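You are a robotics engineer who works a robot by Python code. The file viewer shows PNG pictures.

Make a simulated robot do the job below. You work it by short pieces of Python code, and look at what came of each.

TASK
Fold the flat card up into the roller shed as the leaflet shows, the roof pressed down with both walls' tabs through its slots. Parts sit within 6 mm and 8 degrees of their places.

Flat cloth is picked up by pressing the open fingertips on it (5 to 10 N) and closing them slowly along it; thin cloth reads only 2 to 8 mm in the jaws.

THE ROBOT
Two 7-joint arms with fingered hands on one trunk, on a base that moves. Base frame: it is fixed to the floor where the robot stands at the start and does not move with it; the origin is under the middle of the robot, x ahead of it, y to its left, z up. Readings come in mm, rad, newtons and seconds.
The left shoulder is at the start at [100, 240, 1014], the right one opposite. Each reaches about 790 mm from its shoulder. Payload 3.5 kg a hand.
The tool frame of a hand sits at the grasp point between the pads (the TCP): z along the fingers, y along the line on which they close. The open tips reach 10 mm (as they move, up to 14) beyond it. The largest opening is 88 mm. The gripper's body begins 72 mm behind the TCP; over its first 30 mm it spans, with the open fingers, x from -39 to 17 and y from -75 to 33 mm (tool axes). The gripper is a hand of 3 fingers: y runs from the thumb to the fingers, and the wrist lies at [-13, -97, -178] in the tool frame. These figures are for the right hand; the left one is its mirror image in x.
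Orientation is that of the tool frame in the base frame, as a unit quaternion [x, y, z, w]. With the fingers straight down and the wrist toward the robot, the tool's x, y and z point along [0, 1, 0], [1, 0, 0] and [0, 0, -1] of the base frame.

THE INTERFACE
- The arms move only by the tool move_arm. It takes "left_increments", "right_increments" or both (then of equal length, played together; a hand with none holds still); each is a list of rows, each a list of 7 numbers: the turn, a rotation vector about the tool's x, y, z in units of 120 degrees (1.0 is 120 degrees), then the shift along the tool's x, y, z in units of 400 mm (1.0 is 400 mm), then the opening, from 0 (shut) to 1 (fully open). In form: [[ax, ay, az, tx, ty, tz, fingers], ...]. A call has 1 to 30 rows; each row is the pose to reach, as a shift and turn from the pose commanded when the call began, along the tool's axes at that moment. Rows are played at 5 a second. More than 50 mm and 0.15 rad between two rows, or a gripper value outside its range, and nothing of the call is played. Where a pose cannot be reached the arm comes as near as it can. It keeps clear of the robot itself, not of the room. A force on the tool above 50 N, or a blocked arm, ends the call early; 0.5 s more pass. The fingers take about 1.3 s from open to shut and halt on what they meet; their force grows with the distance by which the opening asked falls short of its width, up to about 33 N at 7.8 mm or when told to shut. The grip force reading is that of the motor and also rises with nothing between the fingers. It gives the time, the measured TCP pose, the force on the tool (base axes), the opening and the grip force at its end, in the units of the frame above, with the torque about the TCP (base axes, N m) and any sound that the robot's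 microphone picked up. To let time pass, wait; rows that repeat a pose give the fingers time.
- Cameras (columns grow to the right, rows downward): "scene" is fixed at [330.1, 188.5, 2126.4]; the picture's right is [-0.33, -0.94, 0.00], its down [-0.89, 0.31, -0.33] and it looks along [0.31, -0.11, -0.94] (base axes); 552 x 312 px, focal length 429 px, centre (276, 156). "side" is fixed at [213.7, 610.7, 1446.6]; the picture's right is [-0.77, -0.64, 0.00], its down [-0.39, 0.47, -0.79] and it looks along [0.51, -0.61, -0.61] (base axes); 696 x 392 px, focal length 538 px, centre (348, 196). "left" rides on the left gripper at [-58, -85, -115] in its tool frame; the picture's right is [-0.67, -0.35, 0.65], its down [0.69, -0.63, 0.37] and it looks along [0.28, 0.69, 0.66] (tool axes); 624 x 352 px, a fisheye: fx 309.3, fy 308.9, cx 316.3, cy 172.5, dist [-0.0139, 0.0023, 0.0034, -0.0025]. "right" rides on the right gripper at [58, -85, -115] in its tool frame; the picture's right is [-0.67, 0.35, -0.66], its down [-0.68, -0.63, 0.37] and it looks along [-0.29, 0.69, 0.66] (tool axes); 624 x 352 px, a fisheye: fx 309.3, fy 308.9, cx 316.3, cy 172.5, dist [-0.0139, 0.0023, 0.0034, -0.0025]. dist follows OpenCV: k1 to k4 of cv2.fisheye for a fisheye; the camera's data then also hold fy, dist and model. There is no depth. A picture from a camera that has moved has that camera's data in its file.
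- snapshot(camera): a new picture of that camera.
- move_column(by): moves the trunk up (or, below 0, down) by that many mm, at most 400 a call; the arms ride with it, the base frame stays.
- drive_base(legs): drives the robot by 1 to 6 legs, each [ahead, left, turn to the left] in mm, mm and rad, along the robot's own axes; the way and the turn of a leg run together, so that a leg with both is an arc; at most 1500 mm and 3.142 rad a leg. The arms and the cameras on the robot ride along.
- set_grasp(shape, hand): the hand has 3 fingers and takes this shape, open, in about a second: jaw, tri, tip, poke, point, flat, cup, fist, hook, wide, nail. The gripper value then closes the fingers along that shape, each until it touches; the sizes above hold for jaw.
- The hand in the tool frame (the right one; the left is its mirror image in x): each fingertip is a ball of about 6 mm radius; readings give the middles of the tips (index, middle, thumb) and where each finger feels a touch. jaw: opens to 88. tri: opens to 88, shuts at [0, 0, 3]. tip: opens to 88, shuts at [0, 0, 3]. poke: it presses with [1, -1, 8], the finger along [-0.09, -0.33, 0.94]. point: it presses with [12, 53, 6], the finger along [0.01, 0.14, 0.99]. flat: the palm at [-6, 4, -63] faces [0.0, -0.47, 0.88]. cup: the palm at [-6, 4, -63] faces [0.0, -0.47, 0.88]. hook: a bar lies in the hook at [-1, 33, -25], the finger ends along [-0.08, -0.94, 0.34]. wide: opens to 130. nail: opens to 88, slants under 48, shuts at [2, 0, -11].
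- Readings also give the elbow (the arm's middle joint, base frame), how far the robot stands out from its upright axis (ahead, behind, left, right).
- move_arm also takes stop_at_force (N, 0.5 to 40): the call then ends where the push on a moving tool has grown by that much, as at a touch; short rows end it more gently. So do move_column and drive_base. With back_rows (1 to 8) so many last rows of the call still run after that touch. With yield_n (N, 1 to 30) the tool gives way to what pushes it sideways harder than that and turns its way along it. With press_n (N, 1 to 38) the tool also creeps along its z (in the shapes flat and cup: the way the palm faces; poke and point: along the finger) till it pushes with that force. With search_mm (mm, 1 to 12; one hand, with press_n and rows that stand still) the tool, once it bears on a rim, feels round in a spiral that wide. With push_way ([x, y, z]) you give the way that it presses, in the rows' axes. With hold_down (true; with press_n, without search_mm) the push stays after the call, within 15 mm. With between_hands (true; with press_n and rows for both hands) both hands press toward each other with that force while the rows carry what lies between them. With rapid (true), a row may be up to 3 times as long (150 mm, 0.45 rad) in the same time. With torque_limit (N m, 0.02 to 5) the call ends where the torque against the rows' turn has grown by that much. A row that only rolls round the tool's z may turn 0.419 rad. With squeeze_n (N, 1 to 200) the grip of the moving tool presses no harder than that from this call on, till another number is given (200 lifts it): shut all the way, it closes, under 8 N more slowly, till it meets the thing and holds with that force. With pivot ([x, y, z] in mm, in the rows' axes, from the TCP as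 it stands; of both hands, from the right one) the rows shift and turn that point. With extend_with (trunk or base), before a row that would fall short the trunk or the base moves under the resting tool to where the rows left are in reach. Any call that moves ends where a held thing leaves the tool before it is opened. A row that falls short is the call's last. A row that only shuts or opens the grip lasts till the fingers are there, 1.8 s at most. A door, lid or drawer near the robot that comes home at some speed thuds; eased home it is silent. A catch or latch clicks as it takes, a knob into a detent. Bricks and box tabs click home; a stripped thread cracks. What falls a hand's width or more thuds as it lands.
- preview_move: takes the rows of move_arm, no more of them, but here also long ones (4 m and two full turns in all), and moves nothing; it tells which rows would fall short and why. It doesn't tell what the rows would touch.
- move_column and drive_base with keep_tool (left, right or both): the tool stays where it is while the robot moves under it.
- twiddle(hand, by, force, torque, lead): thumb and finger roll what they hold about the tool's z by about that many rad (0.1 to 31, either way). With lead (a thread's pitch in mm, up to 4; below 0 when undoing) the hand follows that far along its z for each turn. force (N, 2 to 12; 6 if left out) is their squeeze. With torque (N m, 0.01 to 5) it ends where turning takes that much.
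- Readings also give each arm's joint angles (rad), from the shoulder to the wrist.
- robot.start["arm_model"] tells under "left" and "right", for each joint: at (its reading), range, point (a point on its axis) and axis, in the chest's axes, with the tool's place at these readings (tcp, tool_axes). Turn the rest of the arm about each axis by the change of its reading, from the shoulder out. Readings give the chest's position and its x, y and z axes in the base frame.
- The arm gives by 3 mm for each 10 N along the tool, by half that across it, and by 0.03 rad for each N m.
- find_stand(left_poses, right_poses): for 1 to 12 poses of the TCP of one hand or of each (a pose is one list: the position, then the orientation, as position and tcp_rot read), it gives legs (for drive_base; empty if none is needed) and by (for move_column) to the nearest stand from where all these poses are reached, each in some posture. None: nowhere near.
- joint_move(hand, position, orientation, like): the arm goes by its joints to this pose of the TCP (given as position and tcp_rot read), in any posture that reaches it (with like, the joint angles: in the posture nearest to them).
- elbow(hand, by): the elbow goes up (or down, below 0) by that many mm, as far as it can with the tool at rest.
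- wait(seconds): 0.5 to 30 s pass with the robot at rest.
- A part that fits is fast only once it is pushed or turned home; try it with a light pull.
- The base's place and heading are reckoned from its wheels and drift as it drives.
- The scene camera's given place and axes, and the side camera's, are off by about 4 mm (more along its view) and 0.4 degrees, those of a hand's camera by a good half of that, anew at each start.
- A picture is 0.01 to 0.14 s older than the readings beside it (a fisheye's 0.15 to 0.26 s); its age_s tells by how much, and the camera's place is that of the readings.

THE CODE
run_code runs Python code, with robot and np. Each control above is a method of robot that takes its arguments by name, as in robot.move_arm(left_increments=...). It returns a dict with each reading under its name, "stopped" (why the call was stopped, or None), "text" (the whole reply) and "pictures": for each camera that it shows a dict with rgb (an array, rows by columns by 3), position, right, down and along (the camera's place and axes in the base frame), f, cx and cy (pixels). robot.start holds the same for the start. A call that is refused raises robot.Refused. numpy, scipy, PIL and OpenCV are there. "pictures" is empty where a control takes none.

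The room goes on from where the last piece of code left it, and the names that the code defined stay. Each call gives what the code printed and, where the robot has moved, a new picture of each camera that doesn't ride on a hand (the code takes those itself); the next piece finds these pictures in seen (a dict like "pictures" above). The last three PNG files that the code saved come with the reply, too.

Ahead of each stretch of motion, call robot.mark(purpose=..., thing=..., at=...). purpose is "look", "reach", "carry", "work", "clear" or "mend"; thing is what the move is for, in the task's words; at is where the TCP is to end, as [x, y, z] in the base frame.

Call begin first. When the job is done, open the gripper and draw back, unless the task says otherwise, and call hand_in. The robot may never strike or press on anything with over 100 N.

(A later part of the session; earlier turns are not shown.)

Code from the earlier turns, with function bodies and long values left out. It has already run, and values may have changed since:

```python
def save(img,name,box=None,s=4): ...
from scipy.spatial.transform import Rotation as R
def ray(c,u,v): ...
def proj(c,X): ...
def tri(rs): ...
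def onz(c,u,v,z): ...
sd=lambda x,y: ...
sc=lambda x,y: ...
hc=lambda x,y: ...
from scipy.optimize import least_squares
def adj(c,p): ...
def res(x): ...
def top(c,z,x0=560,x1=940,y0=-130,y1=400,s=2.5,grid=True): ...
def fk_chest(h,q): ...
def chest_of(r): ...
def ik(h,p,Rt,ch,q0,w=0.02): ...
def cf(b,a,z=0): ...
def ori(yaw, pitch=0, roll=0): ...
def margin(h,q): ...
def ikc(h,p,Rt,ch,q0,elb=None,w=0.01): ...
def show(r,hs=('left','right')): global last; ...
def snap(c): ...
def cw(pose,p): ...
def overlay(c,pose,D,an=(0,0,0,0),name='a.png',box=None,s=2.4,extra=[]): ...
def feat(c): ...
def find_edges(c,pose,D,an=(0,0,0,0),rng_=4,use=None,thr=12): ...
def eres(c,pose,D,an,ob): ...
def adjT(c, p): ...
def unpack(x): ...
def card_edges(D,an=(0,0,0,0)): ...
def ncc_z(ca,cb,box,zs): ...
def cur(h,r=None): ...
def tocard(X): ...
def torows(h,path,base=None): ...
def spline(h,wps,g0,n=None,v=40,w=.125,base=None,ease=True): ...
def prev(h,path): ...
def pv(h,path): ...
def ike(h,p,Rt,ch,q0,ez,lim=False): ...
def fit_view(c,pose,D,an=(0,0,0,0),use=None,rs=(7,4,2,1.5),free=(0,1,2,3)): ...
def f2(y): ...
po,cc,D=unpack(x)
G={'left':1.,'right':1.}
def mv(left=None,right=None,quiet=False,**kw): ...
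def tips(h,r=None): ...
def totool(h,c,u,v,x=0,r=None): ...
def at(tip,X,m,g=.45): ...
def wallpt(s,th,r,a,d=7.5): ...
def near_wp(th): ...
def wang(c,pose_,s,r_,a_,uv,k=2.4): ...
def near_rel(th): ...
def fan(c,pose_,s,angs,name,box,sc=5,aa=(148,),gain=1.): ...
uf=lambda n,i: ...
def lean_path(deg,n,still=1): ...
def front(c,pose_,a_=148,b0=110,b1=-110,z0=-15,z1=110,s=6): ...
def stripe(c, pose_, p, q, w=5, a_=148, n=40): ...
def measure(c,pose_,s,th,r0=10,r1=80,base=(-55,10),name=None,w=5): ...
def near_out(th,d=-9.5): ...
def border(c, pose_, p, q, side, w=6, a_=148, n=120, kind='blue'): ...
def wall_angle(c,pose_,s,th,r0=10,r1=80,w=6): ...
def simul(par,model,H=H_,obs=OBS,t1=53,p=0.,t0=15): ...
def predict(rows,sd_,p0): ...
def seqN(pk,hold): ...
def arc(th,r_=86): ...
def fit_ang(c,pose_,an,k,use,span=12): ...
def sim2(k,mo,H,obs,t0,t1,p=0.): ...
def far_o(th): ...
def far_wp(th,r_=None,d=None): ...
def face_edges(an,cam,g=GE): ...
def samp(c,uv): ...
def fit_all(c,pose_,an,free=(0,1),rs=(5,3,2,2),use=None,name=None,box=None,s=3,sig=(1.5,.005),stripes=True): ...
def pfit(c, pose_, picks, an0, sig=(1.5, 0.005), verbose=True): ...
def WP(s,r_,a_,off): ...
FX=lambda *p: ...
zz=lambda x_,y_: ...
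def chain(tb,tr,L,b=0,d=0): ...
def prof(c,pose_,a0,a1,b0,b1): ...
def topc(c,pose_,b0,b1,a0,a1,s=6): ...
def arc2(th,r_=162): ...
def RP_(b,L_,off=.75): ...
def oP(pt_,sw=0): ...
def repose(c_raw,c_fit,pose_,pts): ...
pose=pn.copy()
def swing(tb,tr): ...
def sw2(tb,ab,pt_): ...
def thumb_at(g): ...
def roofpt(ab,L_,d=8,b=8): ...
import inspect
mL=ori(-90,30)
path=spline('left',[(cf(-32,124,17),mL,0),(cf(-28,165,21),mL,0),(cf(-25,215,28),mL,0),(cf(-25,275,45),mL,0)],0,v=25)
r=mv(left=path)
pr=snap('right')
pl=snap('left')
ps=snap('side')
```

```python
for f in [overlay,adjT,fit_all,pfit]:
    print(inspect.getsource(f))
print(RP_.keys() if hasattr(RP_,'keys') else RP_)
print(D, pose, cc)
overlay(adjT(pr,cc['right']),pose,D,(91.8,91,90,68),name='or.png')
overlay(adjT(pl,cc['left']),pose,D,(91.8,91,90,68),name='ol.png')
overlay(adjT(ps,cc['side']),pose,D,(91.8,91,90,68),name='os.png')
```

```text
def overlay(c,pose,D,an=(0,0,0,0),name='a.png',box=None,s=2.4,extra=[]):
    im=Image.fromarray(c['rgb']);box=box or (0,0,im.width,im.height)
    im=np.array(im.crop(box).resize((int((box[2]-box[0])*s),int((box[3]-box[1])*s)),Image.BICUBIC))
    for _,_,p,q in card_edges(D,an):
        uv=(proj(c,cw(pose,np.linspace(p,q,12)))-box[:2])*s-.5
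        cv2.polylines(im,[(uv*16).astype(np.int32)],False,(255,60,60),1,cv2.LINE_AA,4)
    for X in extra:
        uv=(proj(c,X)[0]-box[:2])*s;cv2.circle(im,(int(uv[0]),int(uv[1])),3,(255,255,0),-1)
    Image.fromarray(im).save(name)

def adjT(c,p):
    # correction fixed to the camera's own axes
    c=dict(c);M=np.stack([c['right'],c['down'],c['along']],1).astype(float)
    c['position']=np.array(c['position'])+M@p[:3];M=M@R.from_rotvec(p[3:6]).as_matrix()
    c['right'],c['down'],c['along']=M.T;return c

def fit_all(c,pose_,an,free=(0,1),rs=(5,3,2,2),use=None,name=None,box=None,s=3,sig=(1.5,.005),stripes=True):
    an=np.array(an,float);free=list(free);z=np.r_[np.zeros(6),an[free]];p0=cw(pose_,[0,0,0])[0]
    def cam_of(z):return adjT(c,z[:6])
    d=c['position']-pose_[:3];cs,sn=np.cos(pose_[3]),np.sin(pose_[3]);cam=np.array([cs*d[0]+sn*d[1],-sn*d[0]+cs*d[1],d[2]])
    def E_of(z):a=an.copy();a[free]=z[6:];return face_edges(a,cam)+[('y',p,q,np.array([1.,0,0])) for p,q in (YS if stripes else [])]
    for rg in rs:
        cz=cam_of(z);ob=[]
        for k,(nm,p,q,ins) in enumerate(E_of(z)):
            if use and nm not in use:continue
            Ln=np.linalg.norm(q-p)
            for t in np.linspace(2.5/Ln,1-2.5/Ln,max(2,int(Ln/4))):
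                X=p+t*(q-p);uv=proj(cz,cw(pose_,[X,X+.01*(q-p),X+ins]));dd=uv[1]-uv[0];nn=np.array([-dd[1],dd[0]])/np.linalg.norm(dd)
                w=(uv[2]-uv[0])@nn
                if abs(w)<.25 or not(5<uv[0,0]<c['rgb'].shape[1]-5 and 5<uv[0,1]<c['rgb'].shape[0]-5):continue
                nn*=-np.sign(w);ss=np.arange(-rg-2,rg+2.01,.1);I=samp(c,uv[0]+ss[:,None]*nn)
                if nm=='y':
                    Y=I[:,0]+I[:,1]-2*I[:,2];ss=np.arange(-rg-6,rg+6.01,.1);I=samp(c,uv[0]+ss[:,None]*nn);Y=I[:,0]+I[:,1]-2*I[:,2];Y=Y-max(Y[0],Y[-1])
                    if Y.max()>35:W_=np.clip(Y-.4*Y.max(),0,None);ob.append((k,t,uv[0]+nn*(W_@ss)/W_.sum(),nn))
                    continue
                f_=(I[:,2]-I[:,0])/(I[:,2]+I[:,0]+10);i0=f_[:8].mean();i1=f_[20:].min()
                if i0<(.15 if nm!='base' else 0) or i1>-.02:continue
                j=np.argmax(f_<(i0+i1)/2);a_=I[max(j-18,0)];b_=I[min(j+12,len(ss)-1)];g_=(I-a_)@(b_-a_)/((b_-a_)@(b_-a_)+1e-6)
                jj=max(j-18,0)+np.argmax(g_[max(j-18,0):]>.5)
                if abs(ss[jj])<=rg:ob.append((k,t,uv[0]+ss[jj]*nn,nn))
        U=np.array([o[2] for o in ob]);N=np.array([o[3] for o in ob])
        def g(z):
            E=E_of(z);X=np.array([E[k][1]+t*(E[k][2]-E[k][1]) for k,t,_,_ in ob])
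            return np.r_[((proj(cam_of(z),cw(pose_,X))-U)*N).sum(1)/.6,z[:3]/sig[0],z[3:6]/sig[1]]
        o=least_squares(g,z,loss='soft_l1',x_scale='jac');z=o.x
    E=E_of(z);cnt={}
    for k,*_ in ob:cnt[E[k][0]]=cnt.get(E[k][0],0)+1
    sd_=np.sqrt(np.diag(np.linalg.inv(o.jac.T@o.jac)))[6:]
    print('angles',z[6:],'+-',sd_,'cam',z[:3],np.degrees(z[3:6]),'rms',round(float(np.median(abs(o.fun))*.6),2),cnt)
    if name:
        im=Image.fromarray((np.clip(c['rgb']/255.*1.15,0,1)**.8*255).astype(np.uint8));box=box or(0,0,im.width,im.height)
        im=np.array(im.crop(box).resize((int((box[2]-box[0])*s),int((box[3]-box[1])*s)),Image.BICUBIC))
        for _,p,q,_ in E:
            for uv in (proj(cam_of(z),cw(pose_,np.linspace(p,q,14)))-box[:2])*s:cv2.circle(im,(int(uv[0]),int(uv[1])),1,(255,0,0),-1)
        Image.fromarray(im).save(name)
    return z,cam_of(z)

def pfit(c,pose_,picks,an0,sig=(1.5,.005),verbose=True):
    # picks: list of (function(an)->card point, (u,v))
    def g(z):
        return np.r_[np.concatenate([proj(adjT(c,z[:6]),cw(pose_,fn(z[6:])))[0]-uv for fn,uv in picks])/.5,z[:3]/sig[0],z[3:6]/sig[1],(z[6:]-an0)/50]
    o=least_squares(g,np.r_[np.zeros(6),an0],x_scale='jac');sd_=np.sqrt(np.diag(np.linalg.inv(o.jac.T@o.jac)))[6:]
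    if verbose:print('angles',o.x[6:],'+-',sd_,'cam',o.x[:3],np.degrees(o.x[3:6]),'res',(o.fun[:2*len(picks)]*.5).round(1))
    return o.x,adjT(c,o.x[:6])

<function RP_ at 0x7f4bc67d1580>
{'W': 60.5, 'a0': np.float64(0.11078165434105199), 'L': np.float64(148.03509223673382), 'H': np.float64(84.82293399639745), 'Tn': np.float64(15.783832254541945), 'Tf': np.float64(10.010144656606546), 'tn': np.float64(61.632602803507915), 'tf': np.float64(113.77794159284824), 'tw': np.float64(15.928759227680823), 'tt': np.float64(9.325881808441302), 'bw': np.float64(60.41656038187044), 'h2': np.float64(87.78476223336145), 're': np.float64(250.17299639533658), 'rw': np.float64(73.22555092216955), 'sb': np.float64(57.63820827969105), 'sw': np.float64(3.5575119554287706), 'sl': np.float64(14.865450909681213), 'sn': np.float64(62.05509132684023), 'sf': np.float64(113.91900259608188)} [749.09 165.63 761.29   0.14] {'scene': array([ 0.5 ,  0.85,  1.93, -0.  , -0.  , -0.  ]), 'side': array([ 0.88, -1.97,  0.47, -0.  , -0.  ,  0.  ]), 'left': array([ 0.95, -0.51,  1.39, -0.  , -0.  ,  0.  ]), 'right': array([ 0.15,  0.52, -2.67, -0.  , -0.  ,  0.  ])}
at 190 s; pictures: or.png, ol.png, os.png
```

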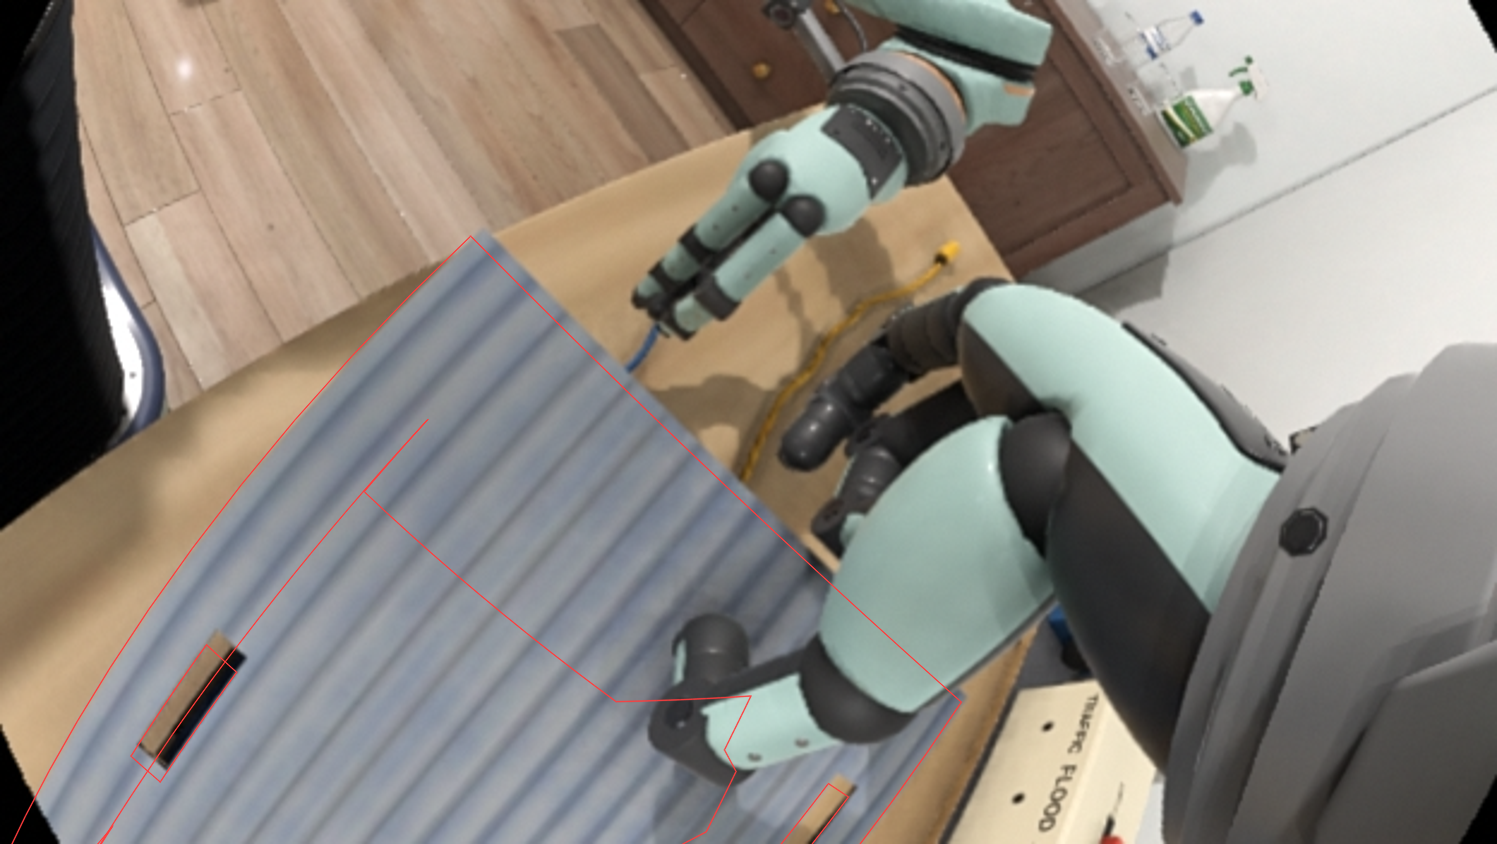

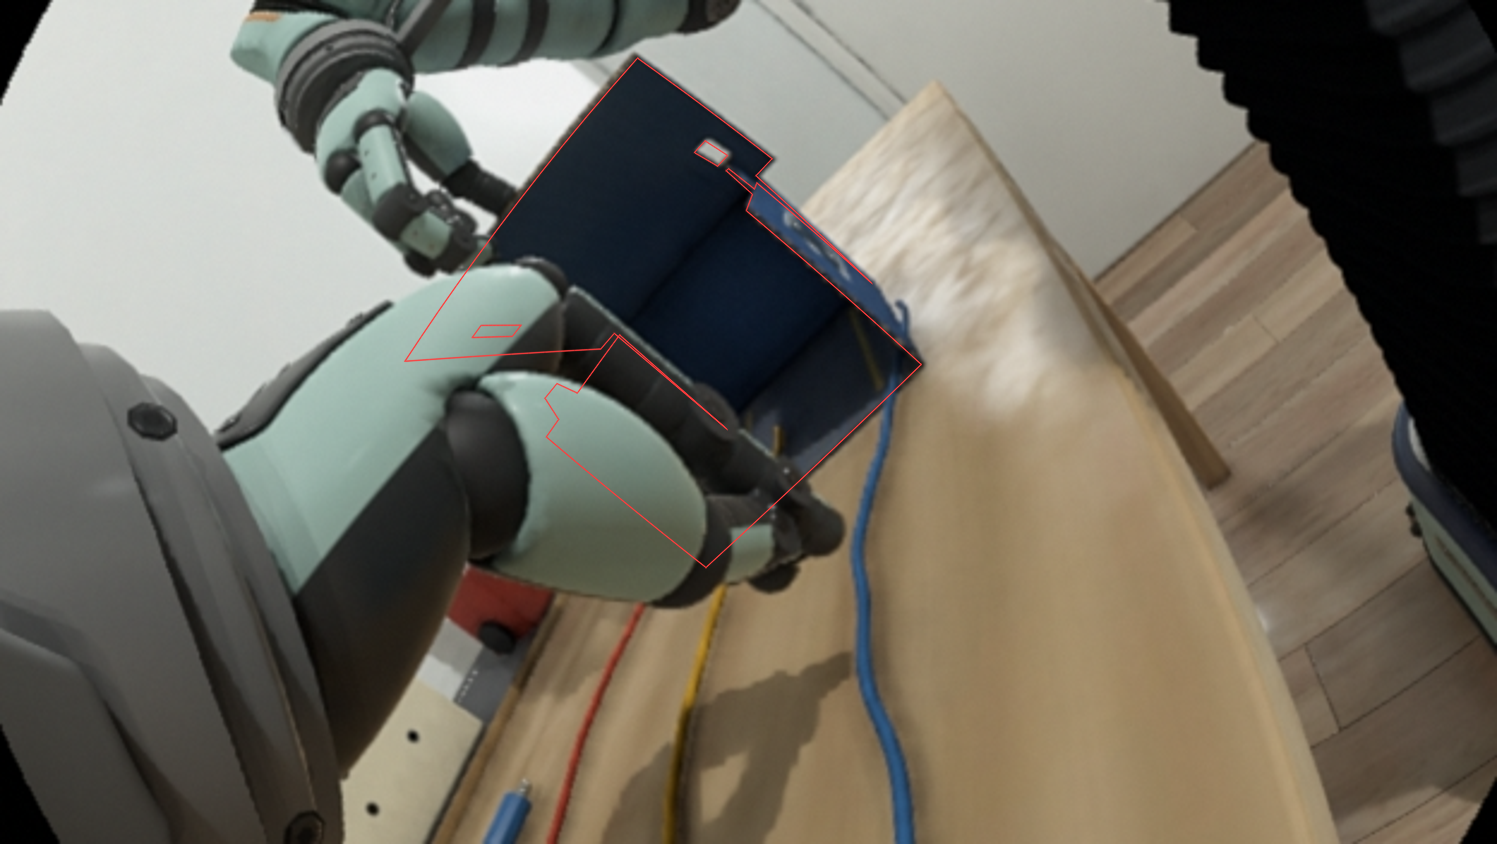

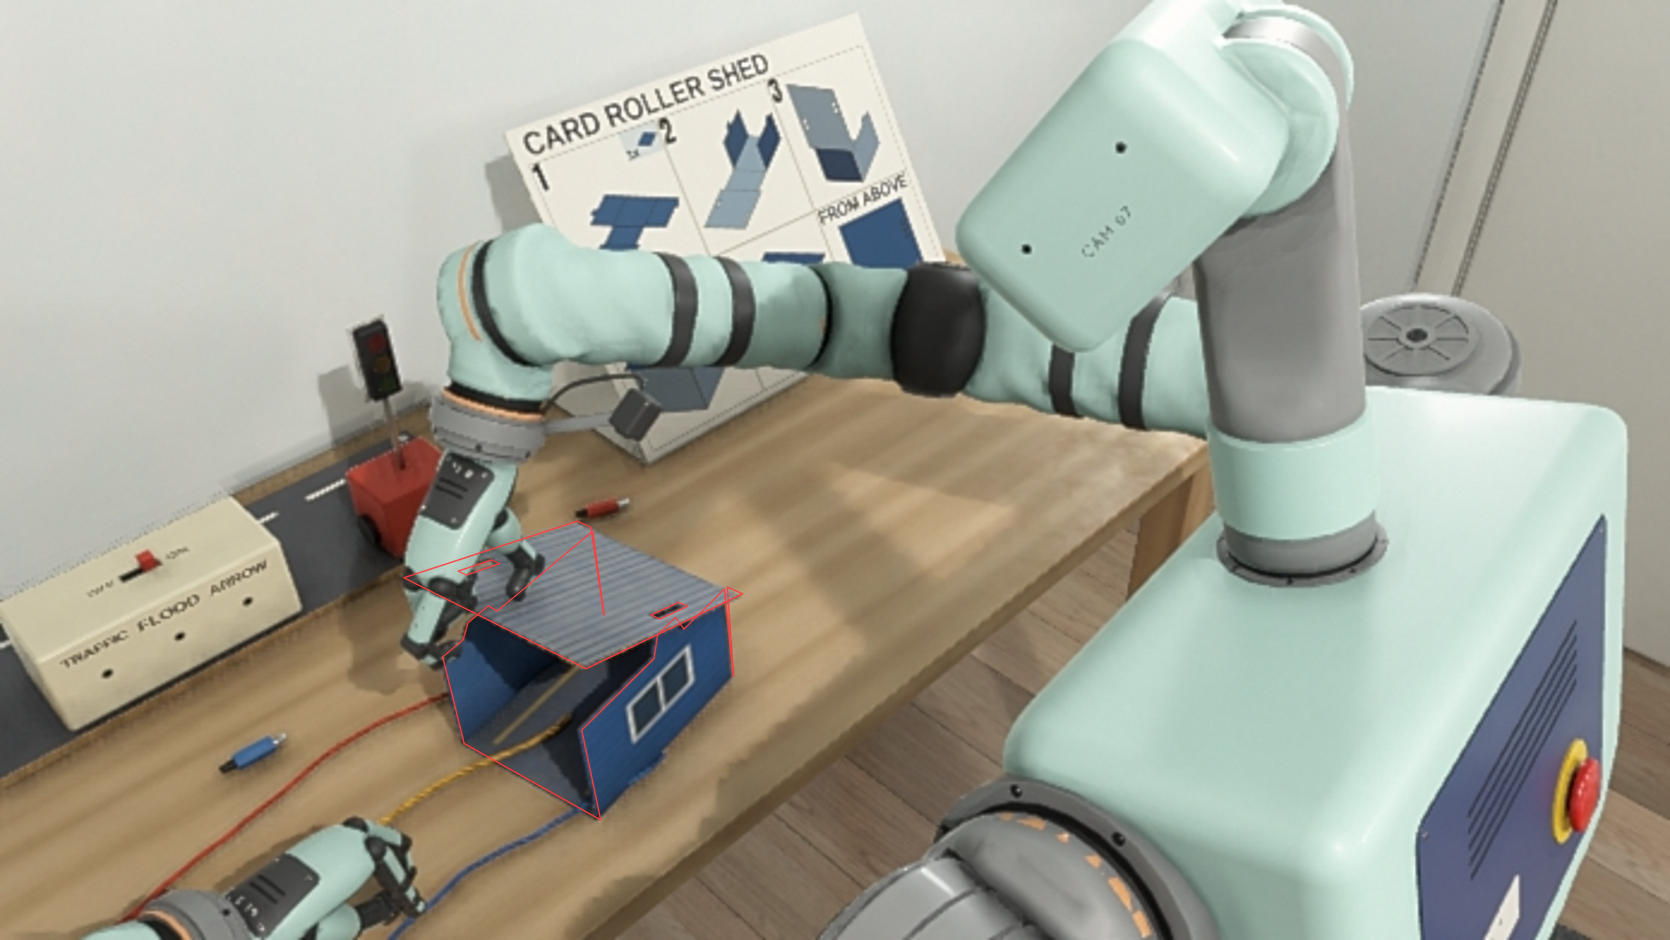

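```python
def br(img,g=.6): return (np.clip(img/255.*1.1,0,1)**g*255).astype(np.uint8)
save(br(pl['rgb']),'l.png',(250,15,400,165),7)
save(br(pr['rgb']),'r.png',(20,230,160,352),8)
save(br(ps['rgb'],.8),'s.png',(170,205,320,345),7)
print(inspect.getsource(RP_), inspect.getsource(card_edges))
p,m=cur('right'); print(R.from_matrix(oP(0).T@m).as_euler('xyz',degrees=True), tocard(roofpt(158,140)), tocard(roofpt(166,141)), tocard(roofpt(180,143)))
```

```text
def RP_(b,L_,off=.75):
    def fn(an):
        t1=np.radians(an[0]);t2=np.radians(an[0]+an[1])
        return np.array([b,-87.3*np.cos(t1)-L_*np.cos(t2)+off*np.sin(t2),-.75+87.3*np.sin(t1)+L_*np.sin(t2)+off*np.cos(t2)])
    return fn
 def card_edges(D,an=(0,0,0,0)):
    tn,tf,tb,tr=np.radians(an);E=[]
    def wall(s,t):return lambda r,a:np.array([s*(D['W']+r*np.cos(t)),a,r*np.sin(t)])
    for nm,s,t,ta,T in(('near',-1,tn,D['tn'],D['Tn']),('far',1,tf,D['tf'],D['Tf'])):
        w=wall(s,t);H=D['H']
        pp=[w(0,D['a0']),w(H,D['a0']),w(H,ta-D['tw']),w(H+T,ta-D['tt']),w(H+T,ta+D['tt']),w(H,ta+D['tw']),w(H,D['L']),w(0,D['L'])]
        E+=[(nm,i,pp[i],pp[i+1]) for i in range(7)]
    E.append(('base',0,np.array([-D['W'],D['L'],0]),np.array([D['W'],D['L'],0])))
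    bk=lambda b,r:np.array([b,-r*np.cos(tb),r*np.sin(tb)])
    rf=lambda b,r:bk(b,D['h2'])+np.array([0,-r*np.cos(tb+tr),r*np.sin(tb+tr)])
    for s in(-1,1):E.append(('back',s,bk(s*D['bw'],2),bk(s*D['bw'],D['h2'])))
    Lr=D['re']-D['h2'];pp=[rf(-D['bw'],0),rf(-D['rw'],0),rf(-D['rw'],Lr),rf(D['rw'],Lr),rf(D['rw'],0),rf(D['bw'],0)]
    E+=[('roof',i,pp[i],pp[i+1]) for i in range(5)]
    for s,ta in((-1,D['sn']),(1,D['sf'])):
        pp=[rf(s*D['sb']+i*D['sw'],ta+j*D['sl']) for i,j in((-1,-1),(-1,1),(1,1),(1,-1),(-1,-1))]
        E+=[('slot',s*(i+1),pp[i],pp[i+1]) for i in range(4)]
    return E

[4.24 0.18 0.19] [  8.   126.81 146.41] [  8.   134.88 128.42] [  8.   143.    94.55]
at 190 s; pictures: l.png, r.png, s.png
```

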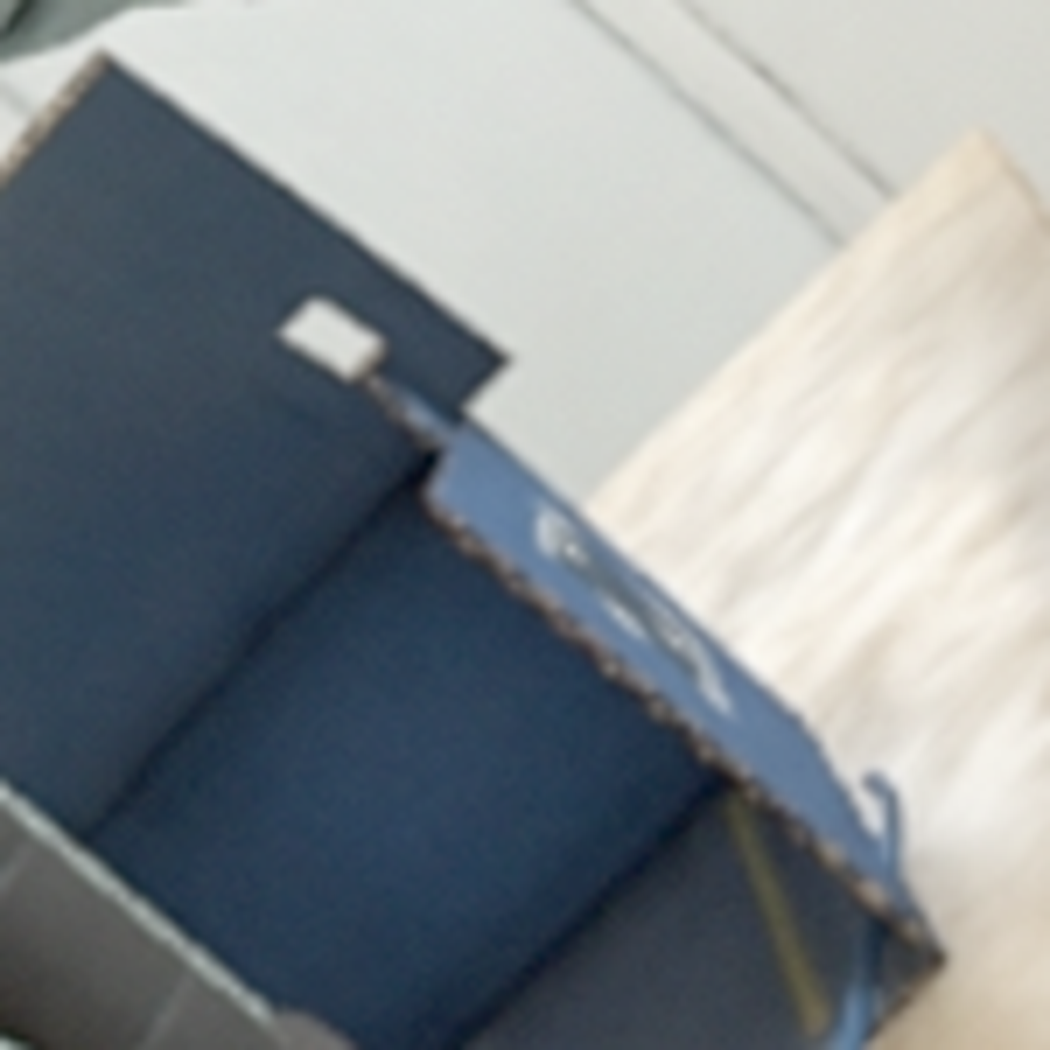

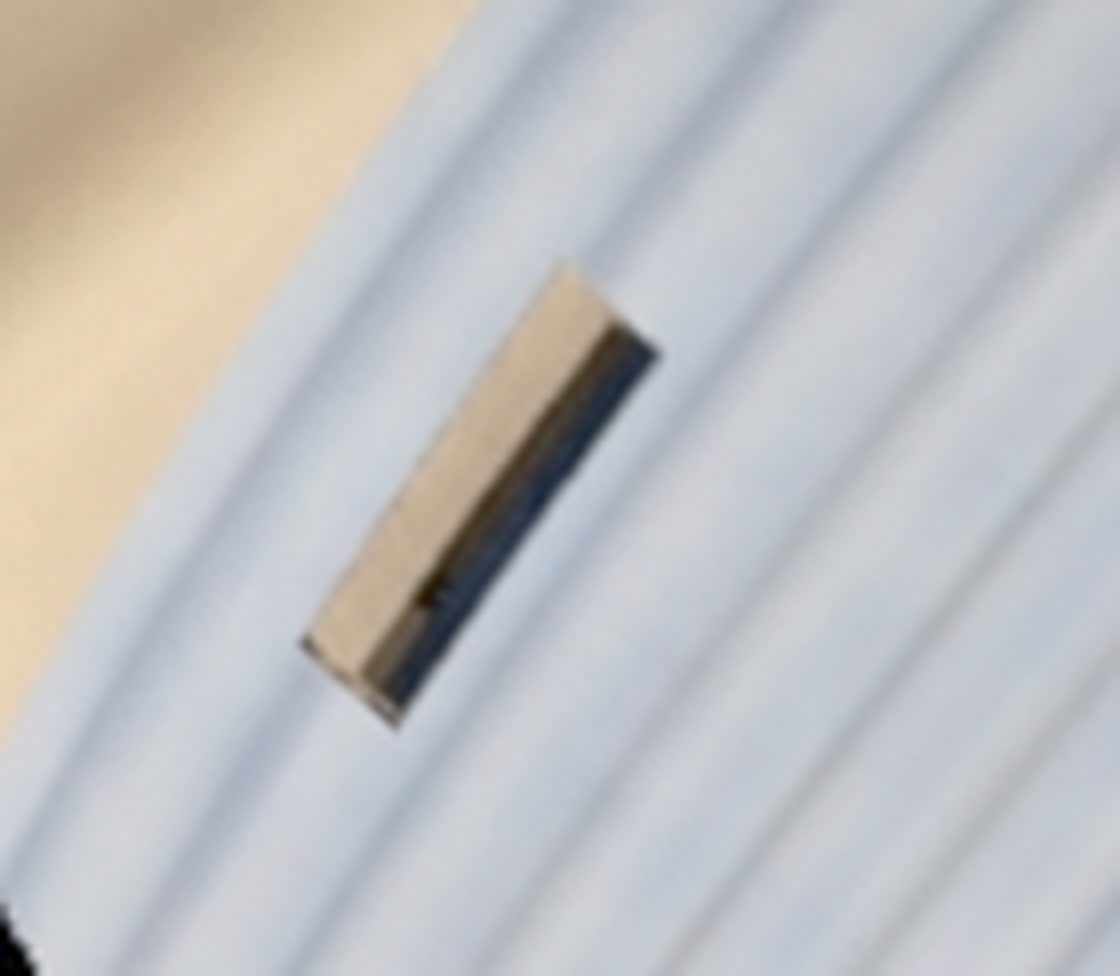

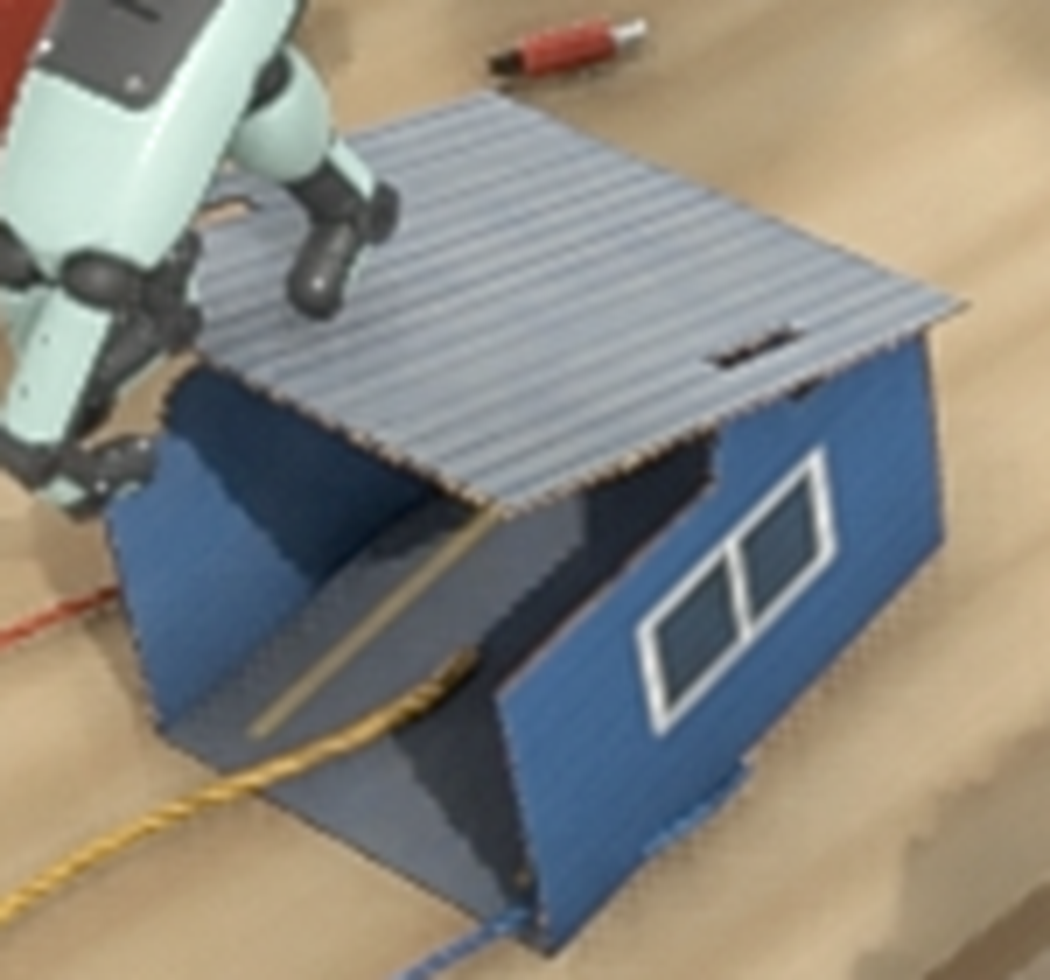

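```python
tt=np.array([-.5,-28.5,-10.8])
wps=[at(tt,roofpt(ab,L_),oP(pt_),.45) for ab,L_,pt_ in [(161,137.8,-4),(165,138.5,-3.5),(169,139.2,-3),(173,140,-3)]]
path=spline('right',wps,.45,n=9)
for p in path: print(tocard(p[0]+p[1]@tt).round(1))
robot.mark(purpose='work',thing='roof',at=[float(x) for x in path[-1][0]])
r=mv(right=path,stop_at_force=3)
print([l for l in r['text'].split('\n') if 'sound' in l.lower() or 'click' in l.lower() or 'touch' in l])
print(tips('right'))
pr=snap('right'); pl=snap('left'); ps=snap('side')
save(pr['rgb'],'r.png',None,2)
save(br(pl['rgb']),'l.png',(200,15,400,215),5)
save(br(ps['rgb'],.8),'s.png',(160,205,320,345),7)
```

```text
[  8.9 124.8 144.3]
[  8.1 127.2 140. ]
[  8.  129.3 135.5]
[  8.  131.4 130.9]
[  8.  133.3 126.2]
[  8.  134.9 121.5]
[  8.  136.5 116.8]
[  8.  137.5 113.2]
[  8.  138.  111.6]
t 193.8 stopped None
  left [685.  433.5 798.8] F [-0.4  0.5  1. ] T [0.03 0.02 0.  ] w 0.1 33.1 q [ 0.35  1.15  0.    1.81  2.63 -1.43 -0.84] elb [391. 669. 885.]
  right [732.  331.9 860.8] F [0.5 0.7 0.2] T [ 0.01 -0.03  0.02] w 42.2 0.1 q [ 1.68  0.19 -0.86  1.2   1.93 -1.61 -0.01] elb [636.  -5. 970.]
[]
[[  5.57 193.22 109.37]
 [ 13.26 166.11 138.08]
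 [  7.25 138.58 111.68]]
at 194 s; pictures: scene, side, r.png, l.png, s.png
```

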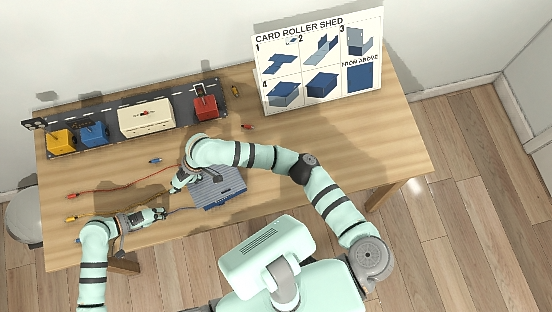

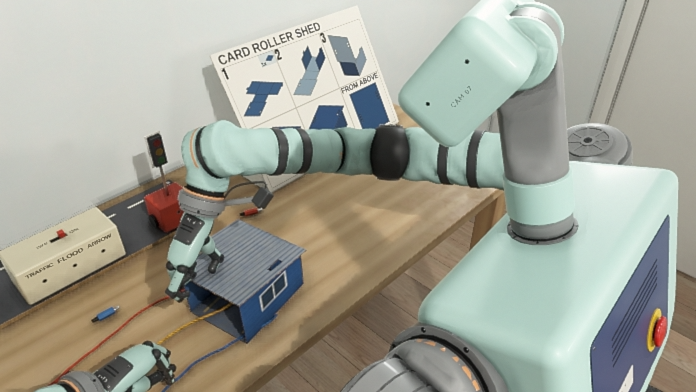

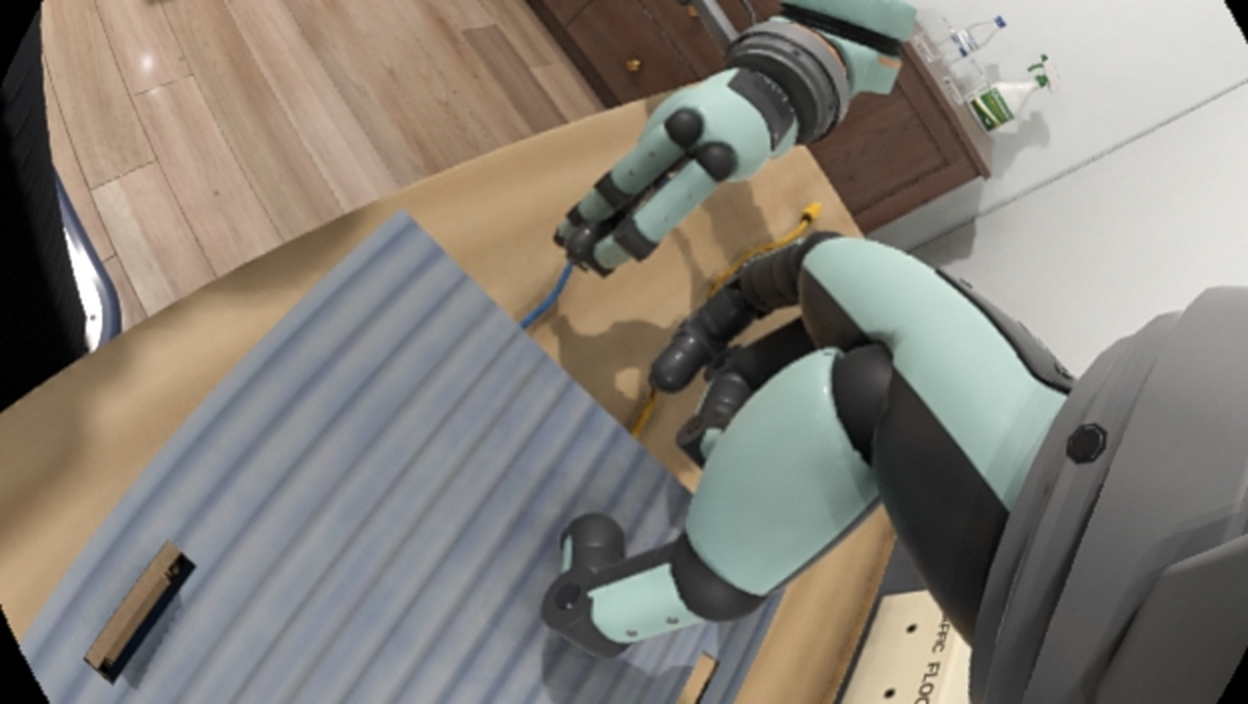

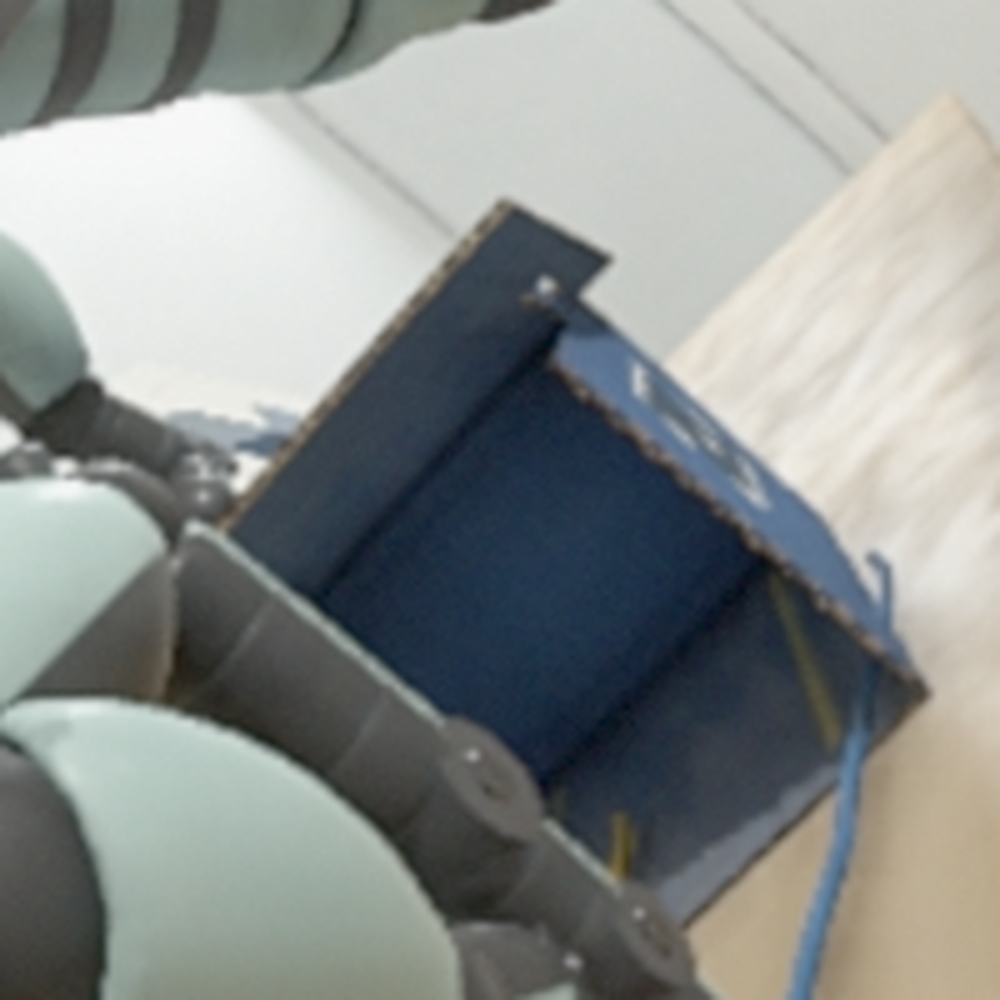

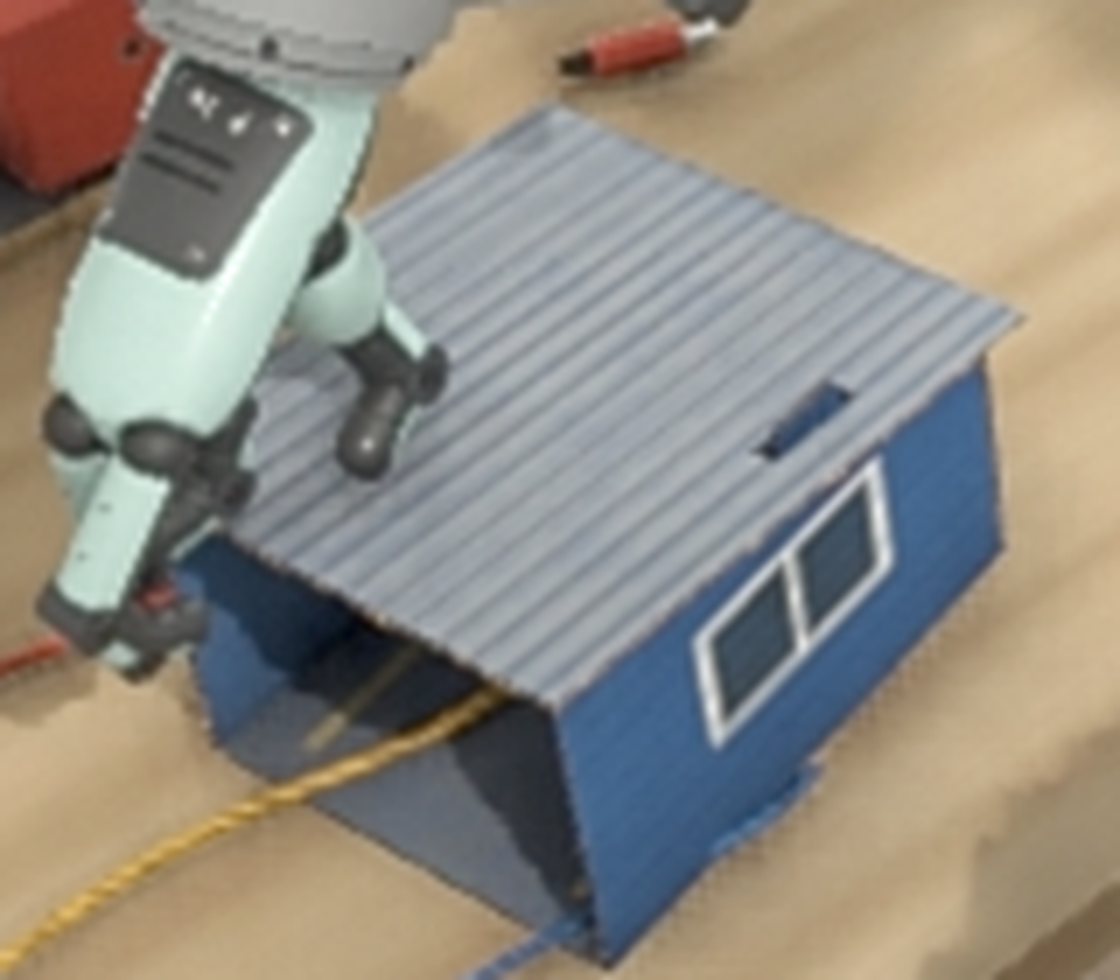

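```python
save(br(pr['rgb'],.8),'r.png',(315,300,385,352),14)
overlay(adjT(pr,cc['right']),pose,D,(91.8,91,90,83),name='or.png')
sc=seen['scene']; save(br(sc['rgb'],.8),'sc.png',(170,145,260,220),12)
```

```text
at 194 s; pictures: r.png, or.png, sc.png
```

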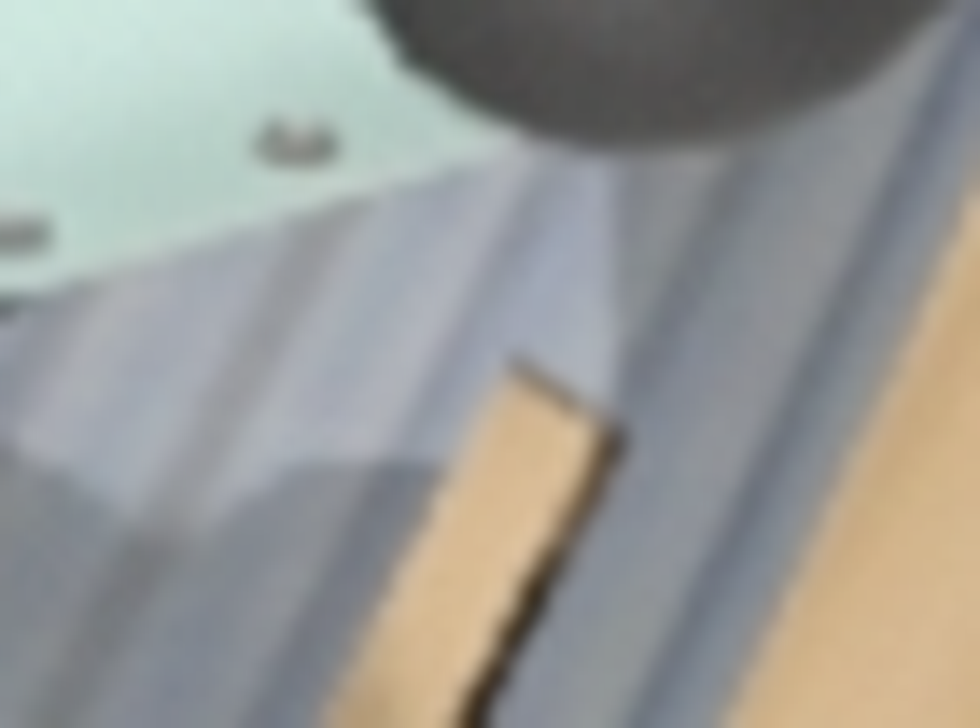

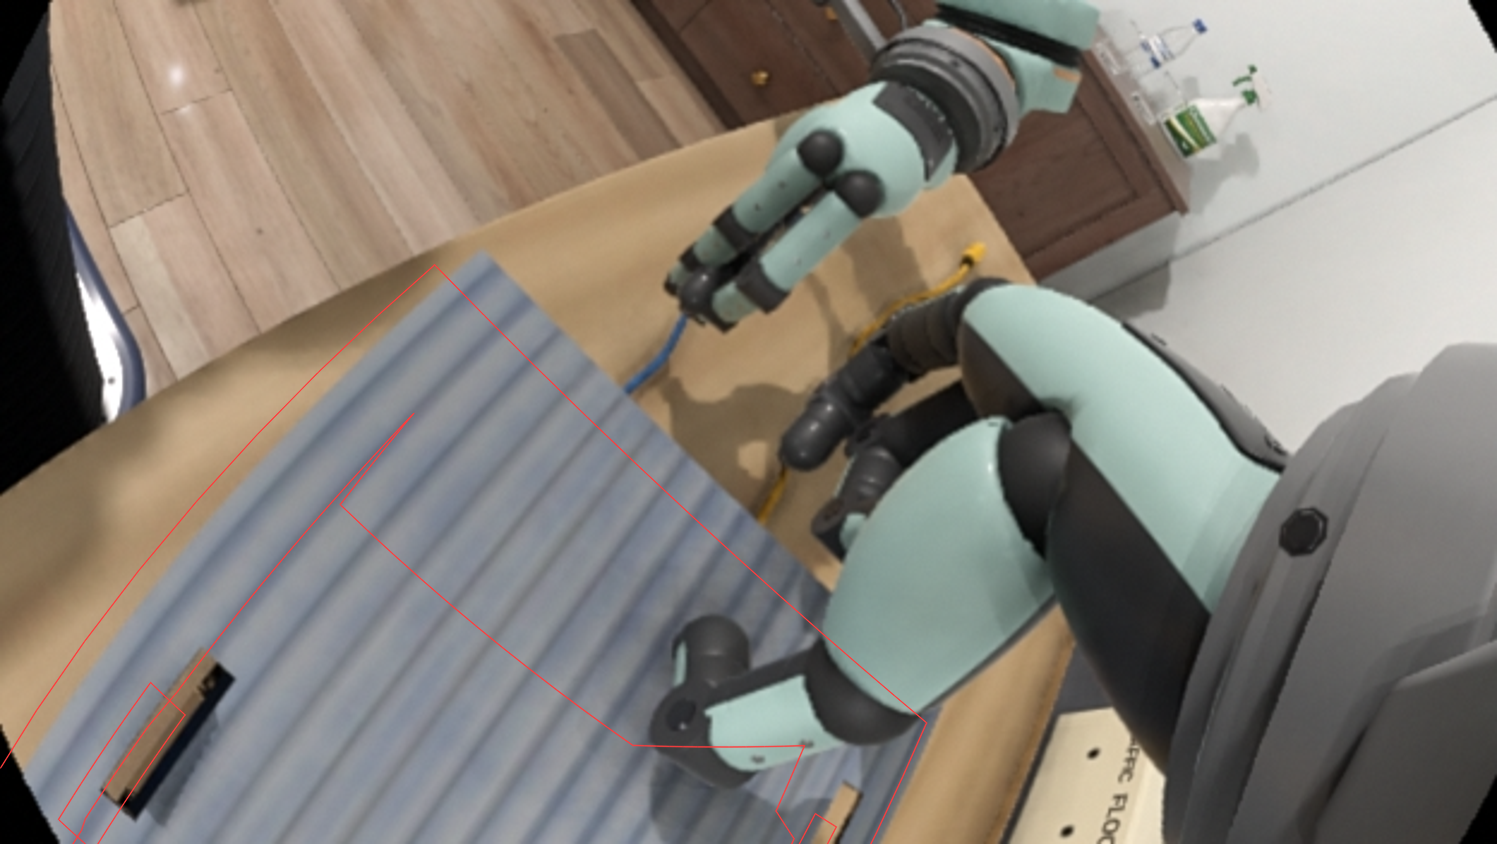

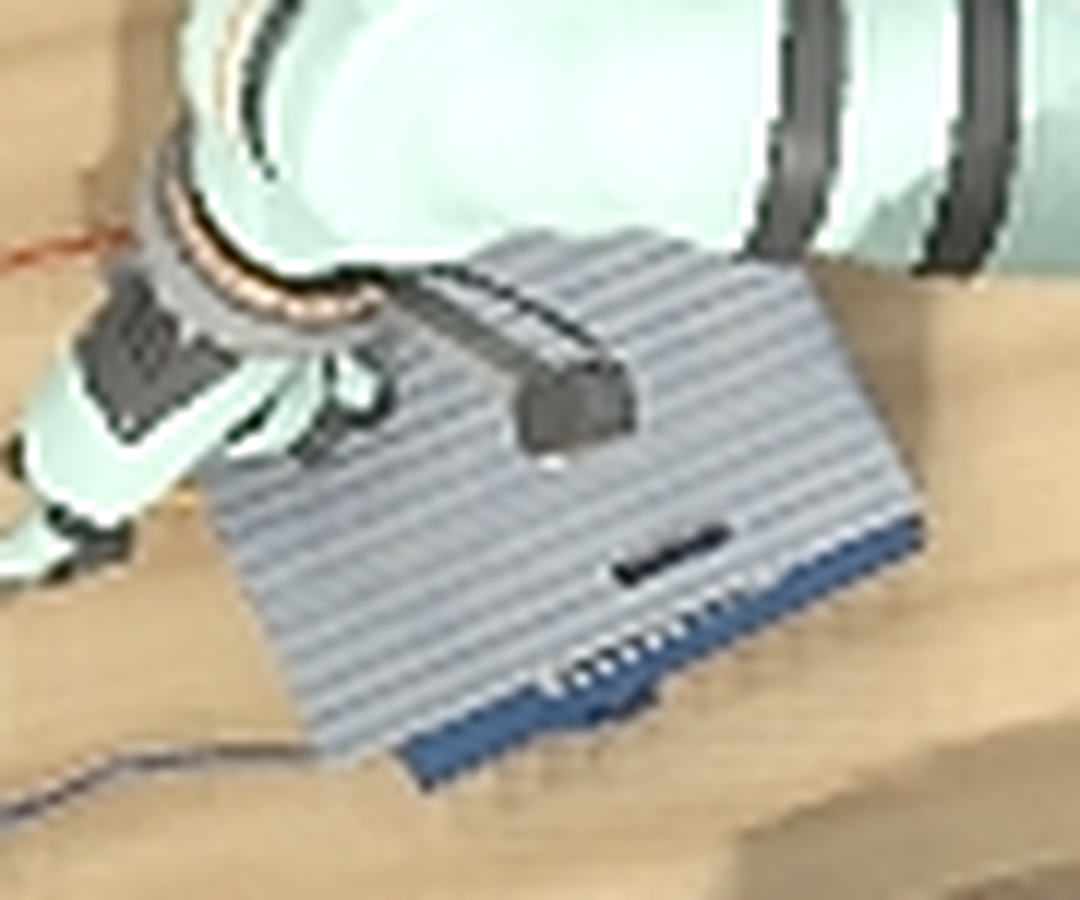

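```python
def pt(v):return lambda an:np.array(v,float)
picks={'right':[(RP_(-73.2,162.4),(483/2.4,253/2.4)),(RP_(-61.4,77.1),(204/2.4,648/2.4)),(RP_(-54.3,77.1),(235/2.4,678/2.4)),(RP_(-61.4,47),(100/2.4,790/2.4)),(RP_(-54.3,47),(134/2.4,818/2.4)),(RP_(54.3,129),(315+512/14,300+355/14)),(RP_(61.4,129),(315+625/14,300+430/14))],
'side':[(RP_(-73.2,162.4),(160+553/7,205+700/7)),(RP_(-73.2,0),(160+1025/7,205+317/7)),(RP_(73.2,0),(160+552/7,205+103/7)),(pt([-61,148,-1]),(160+608/7,205+966/7)),(pt([-61,0,-1]),(160+1003/7,205+548/7)),(pt([60.5,148,0]),(160+215/7,205+748/7))],
'left':[(RP_(-73.2,162.4),(200+503/5,15+198/5)),(RP_(-73.2,0,0),(200+611/5,15+258/5)),(pt([-61,148,-1]),(200+931/5,15+690/5))]}
cams={'right':adjT(pr,cc['right']),'side':adjT(ps,cc['side']),'left':adjT(pl,cc['left'])}
def g(z):
    po=np.array(pose,float);po[[0,1,3]]+=z[:3];out=[]
    for i,k in enumerate(cams):
        c=adjT(cams[k],z[5+6*i:11+6*i])
        out+=[np.concatenate([proj(c,cw(po,fn(z[3:5])))[0]-np.array(uv) for fn,uv in picks[k]])/.6,z[5+6*i:8+6*i]/1.,z[8+6*i:11+6*i]/.003]
    return np.concatenate(out)
o=least_squares(g,np.r_[0,0,0,90,83,np.zeros(18)],x_scale='jac')
print(o.x[:5],np.degrees(o.x[2]),np.sqrt(np.diag(np.linalg.inv(o.jac.T@o.jac)))[:5]); print((o.fun*.6).round(1))
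pose2=np.array(pose,float);pose2[[0,1,3]]+=o.x[:3]
print(tocard(pose2[:3]))
overlay(cams['right'],pose2,D,(91.8,91,*o.x[3:5]),name='or.png')
overlay(cams['side'],pose2,D,(91.8,91,*o.x[3:5]),name='os.png',box=(160,205,320,345),s=7)
```

```text
[ 0.38  8.   -0.   90.56 81.75] -0.0796363820448797 [0.85 1.13 0.   0.55 0.63]
[-0.6 -1.7 -1.   0.1  0.1  0.7  0.9 -1.   1.2  0.3 -0.4  0.5 -0.2  0.8 -1.   0.1 -0.4  0.7 -0.3  0.2 -0.2  0.9  0.2 -0.4 -1.  -0.6  0.7  0.7  0.4  0.4 -0.2
 -0.9 -0.   0.3 -0.3 -0.4 -0.4 -0.2 -0.1  0.3 -0.  -0.7 -0.1  0.6 -0.3  1.1  0.1 -0.4 -0.2  0.1]
[1.5  7.87 0.  ]
at 194 s; pictures: or.png, os.png
```

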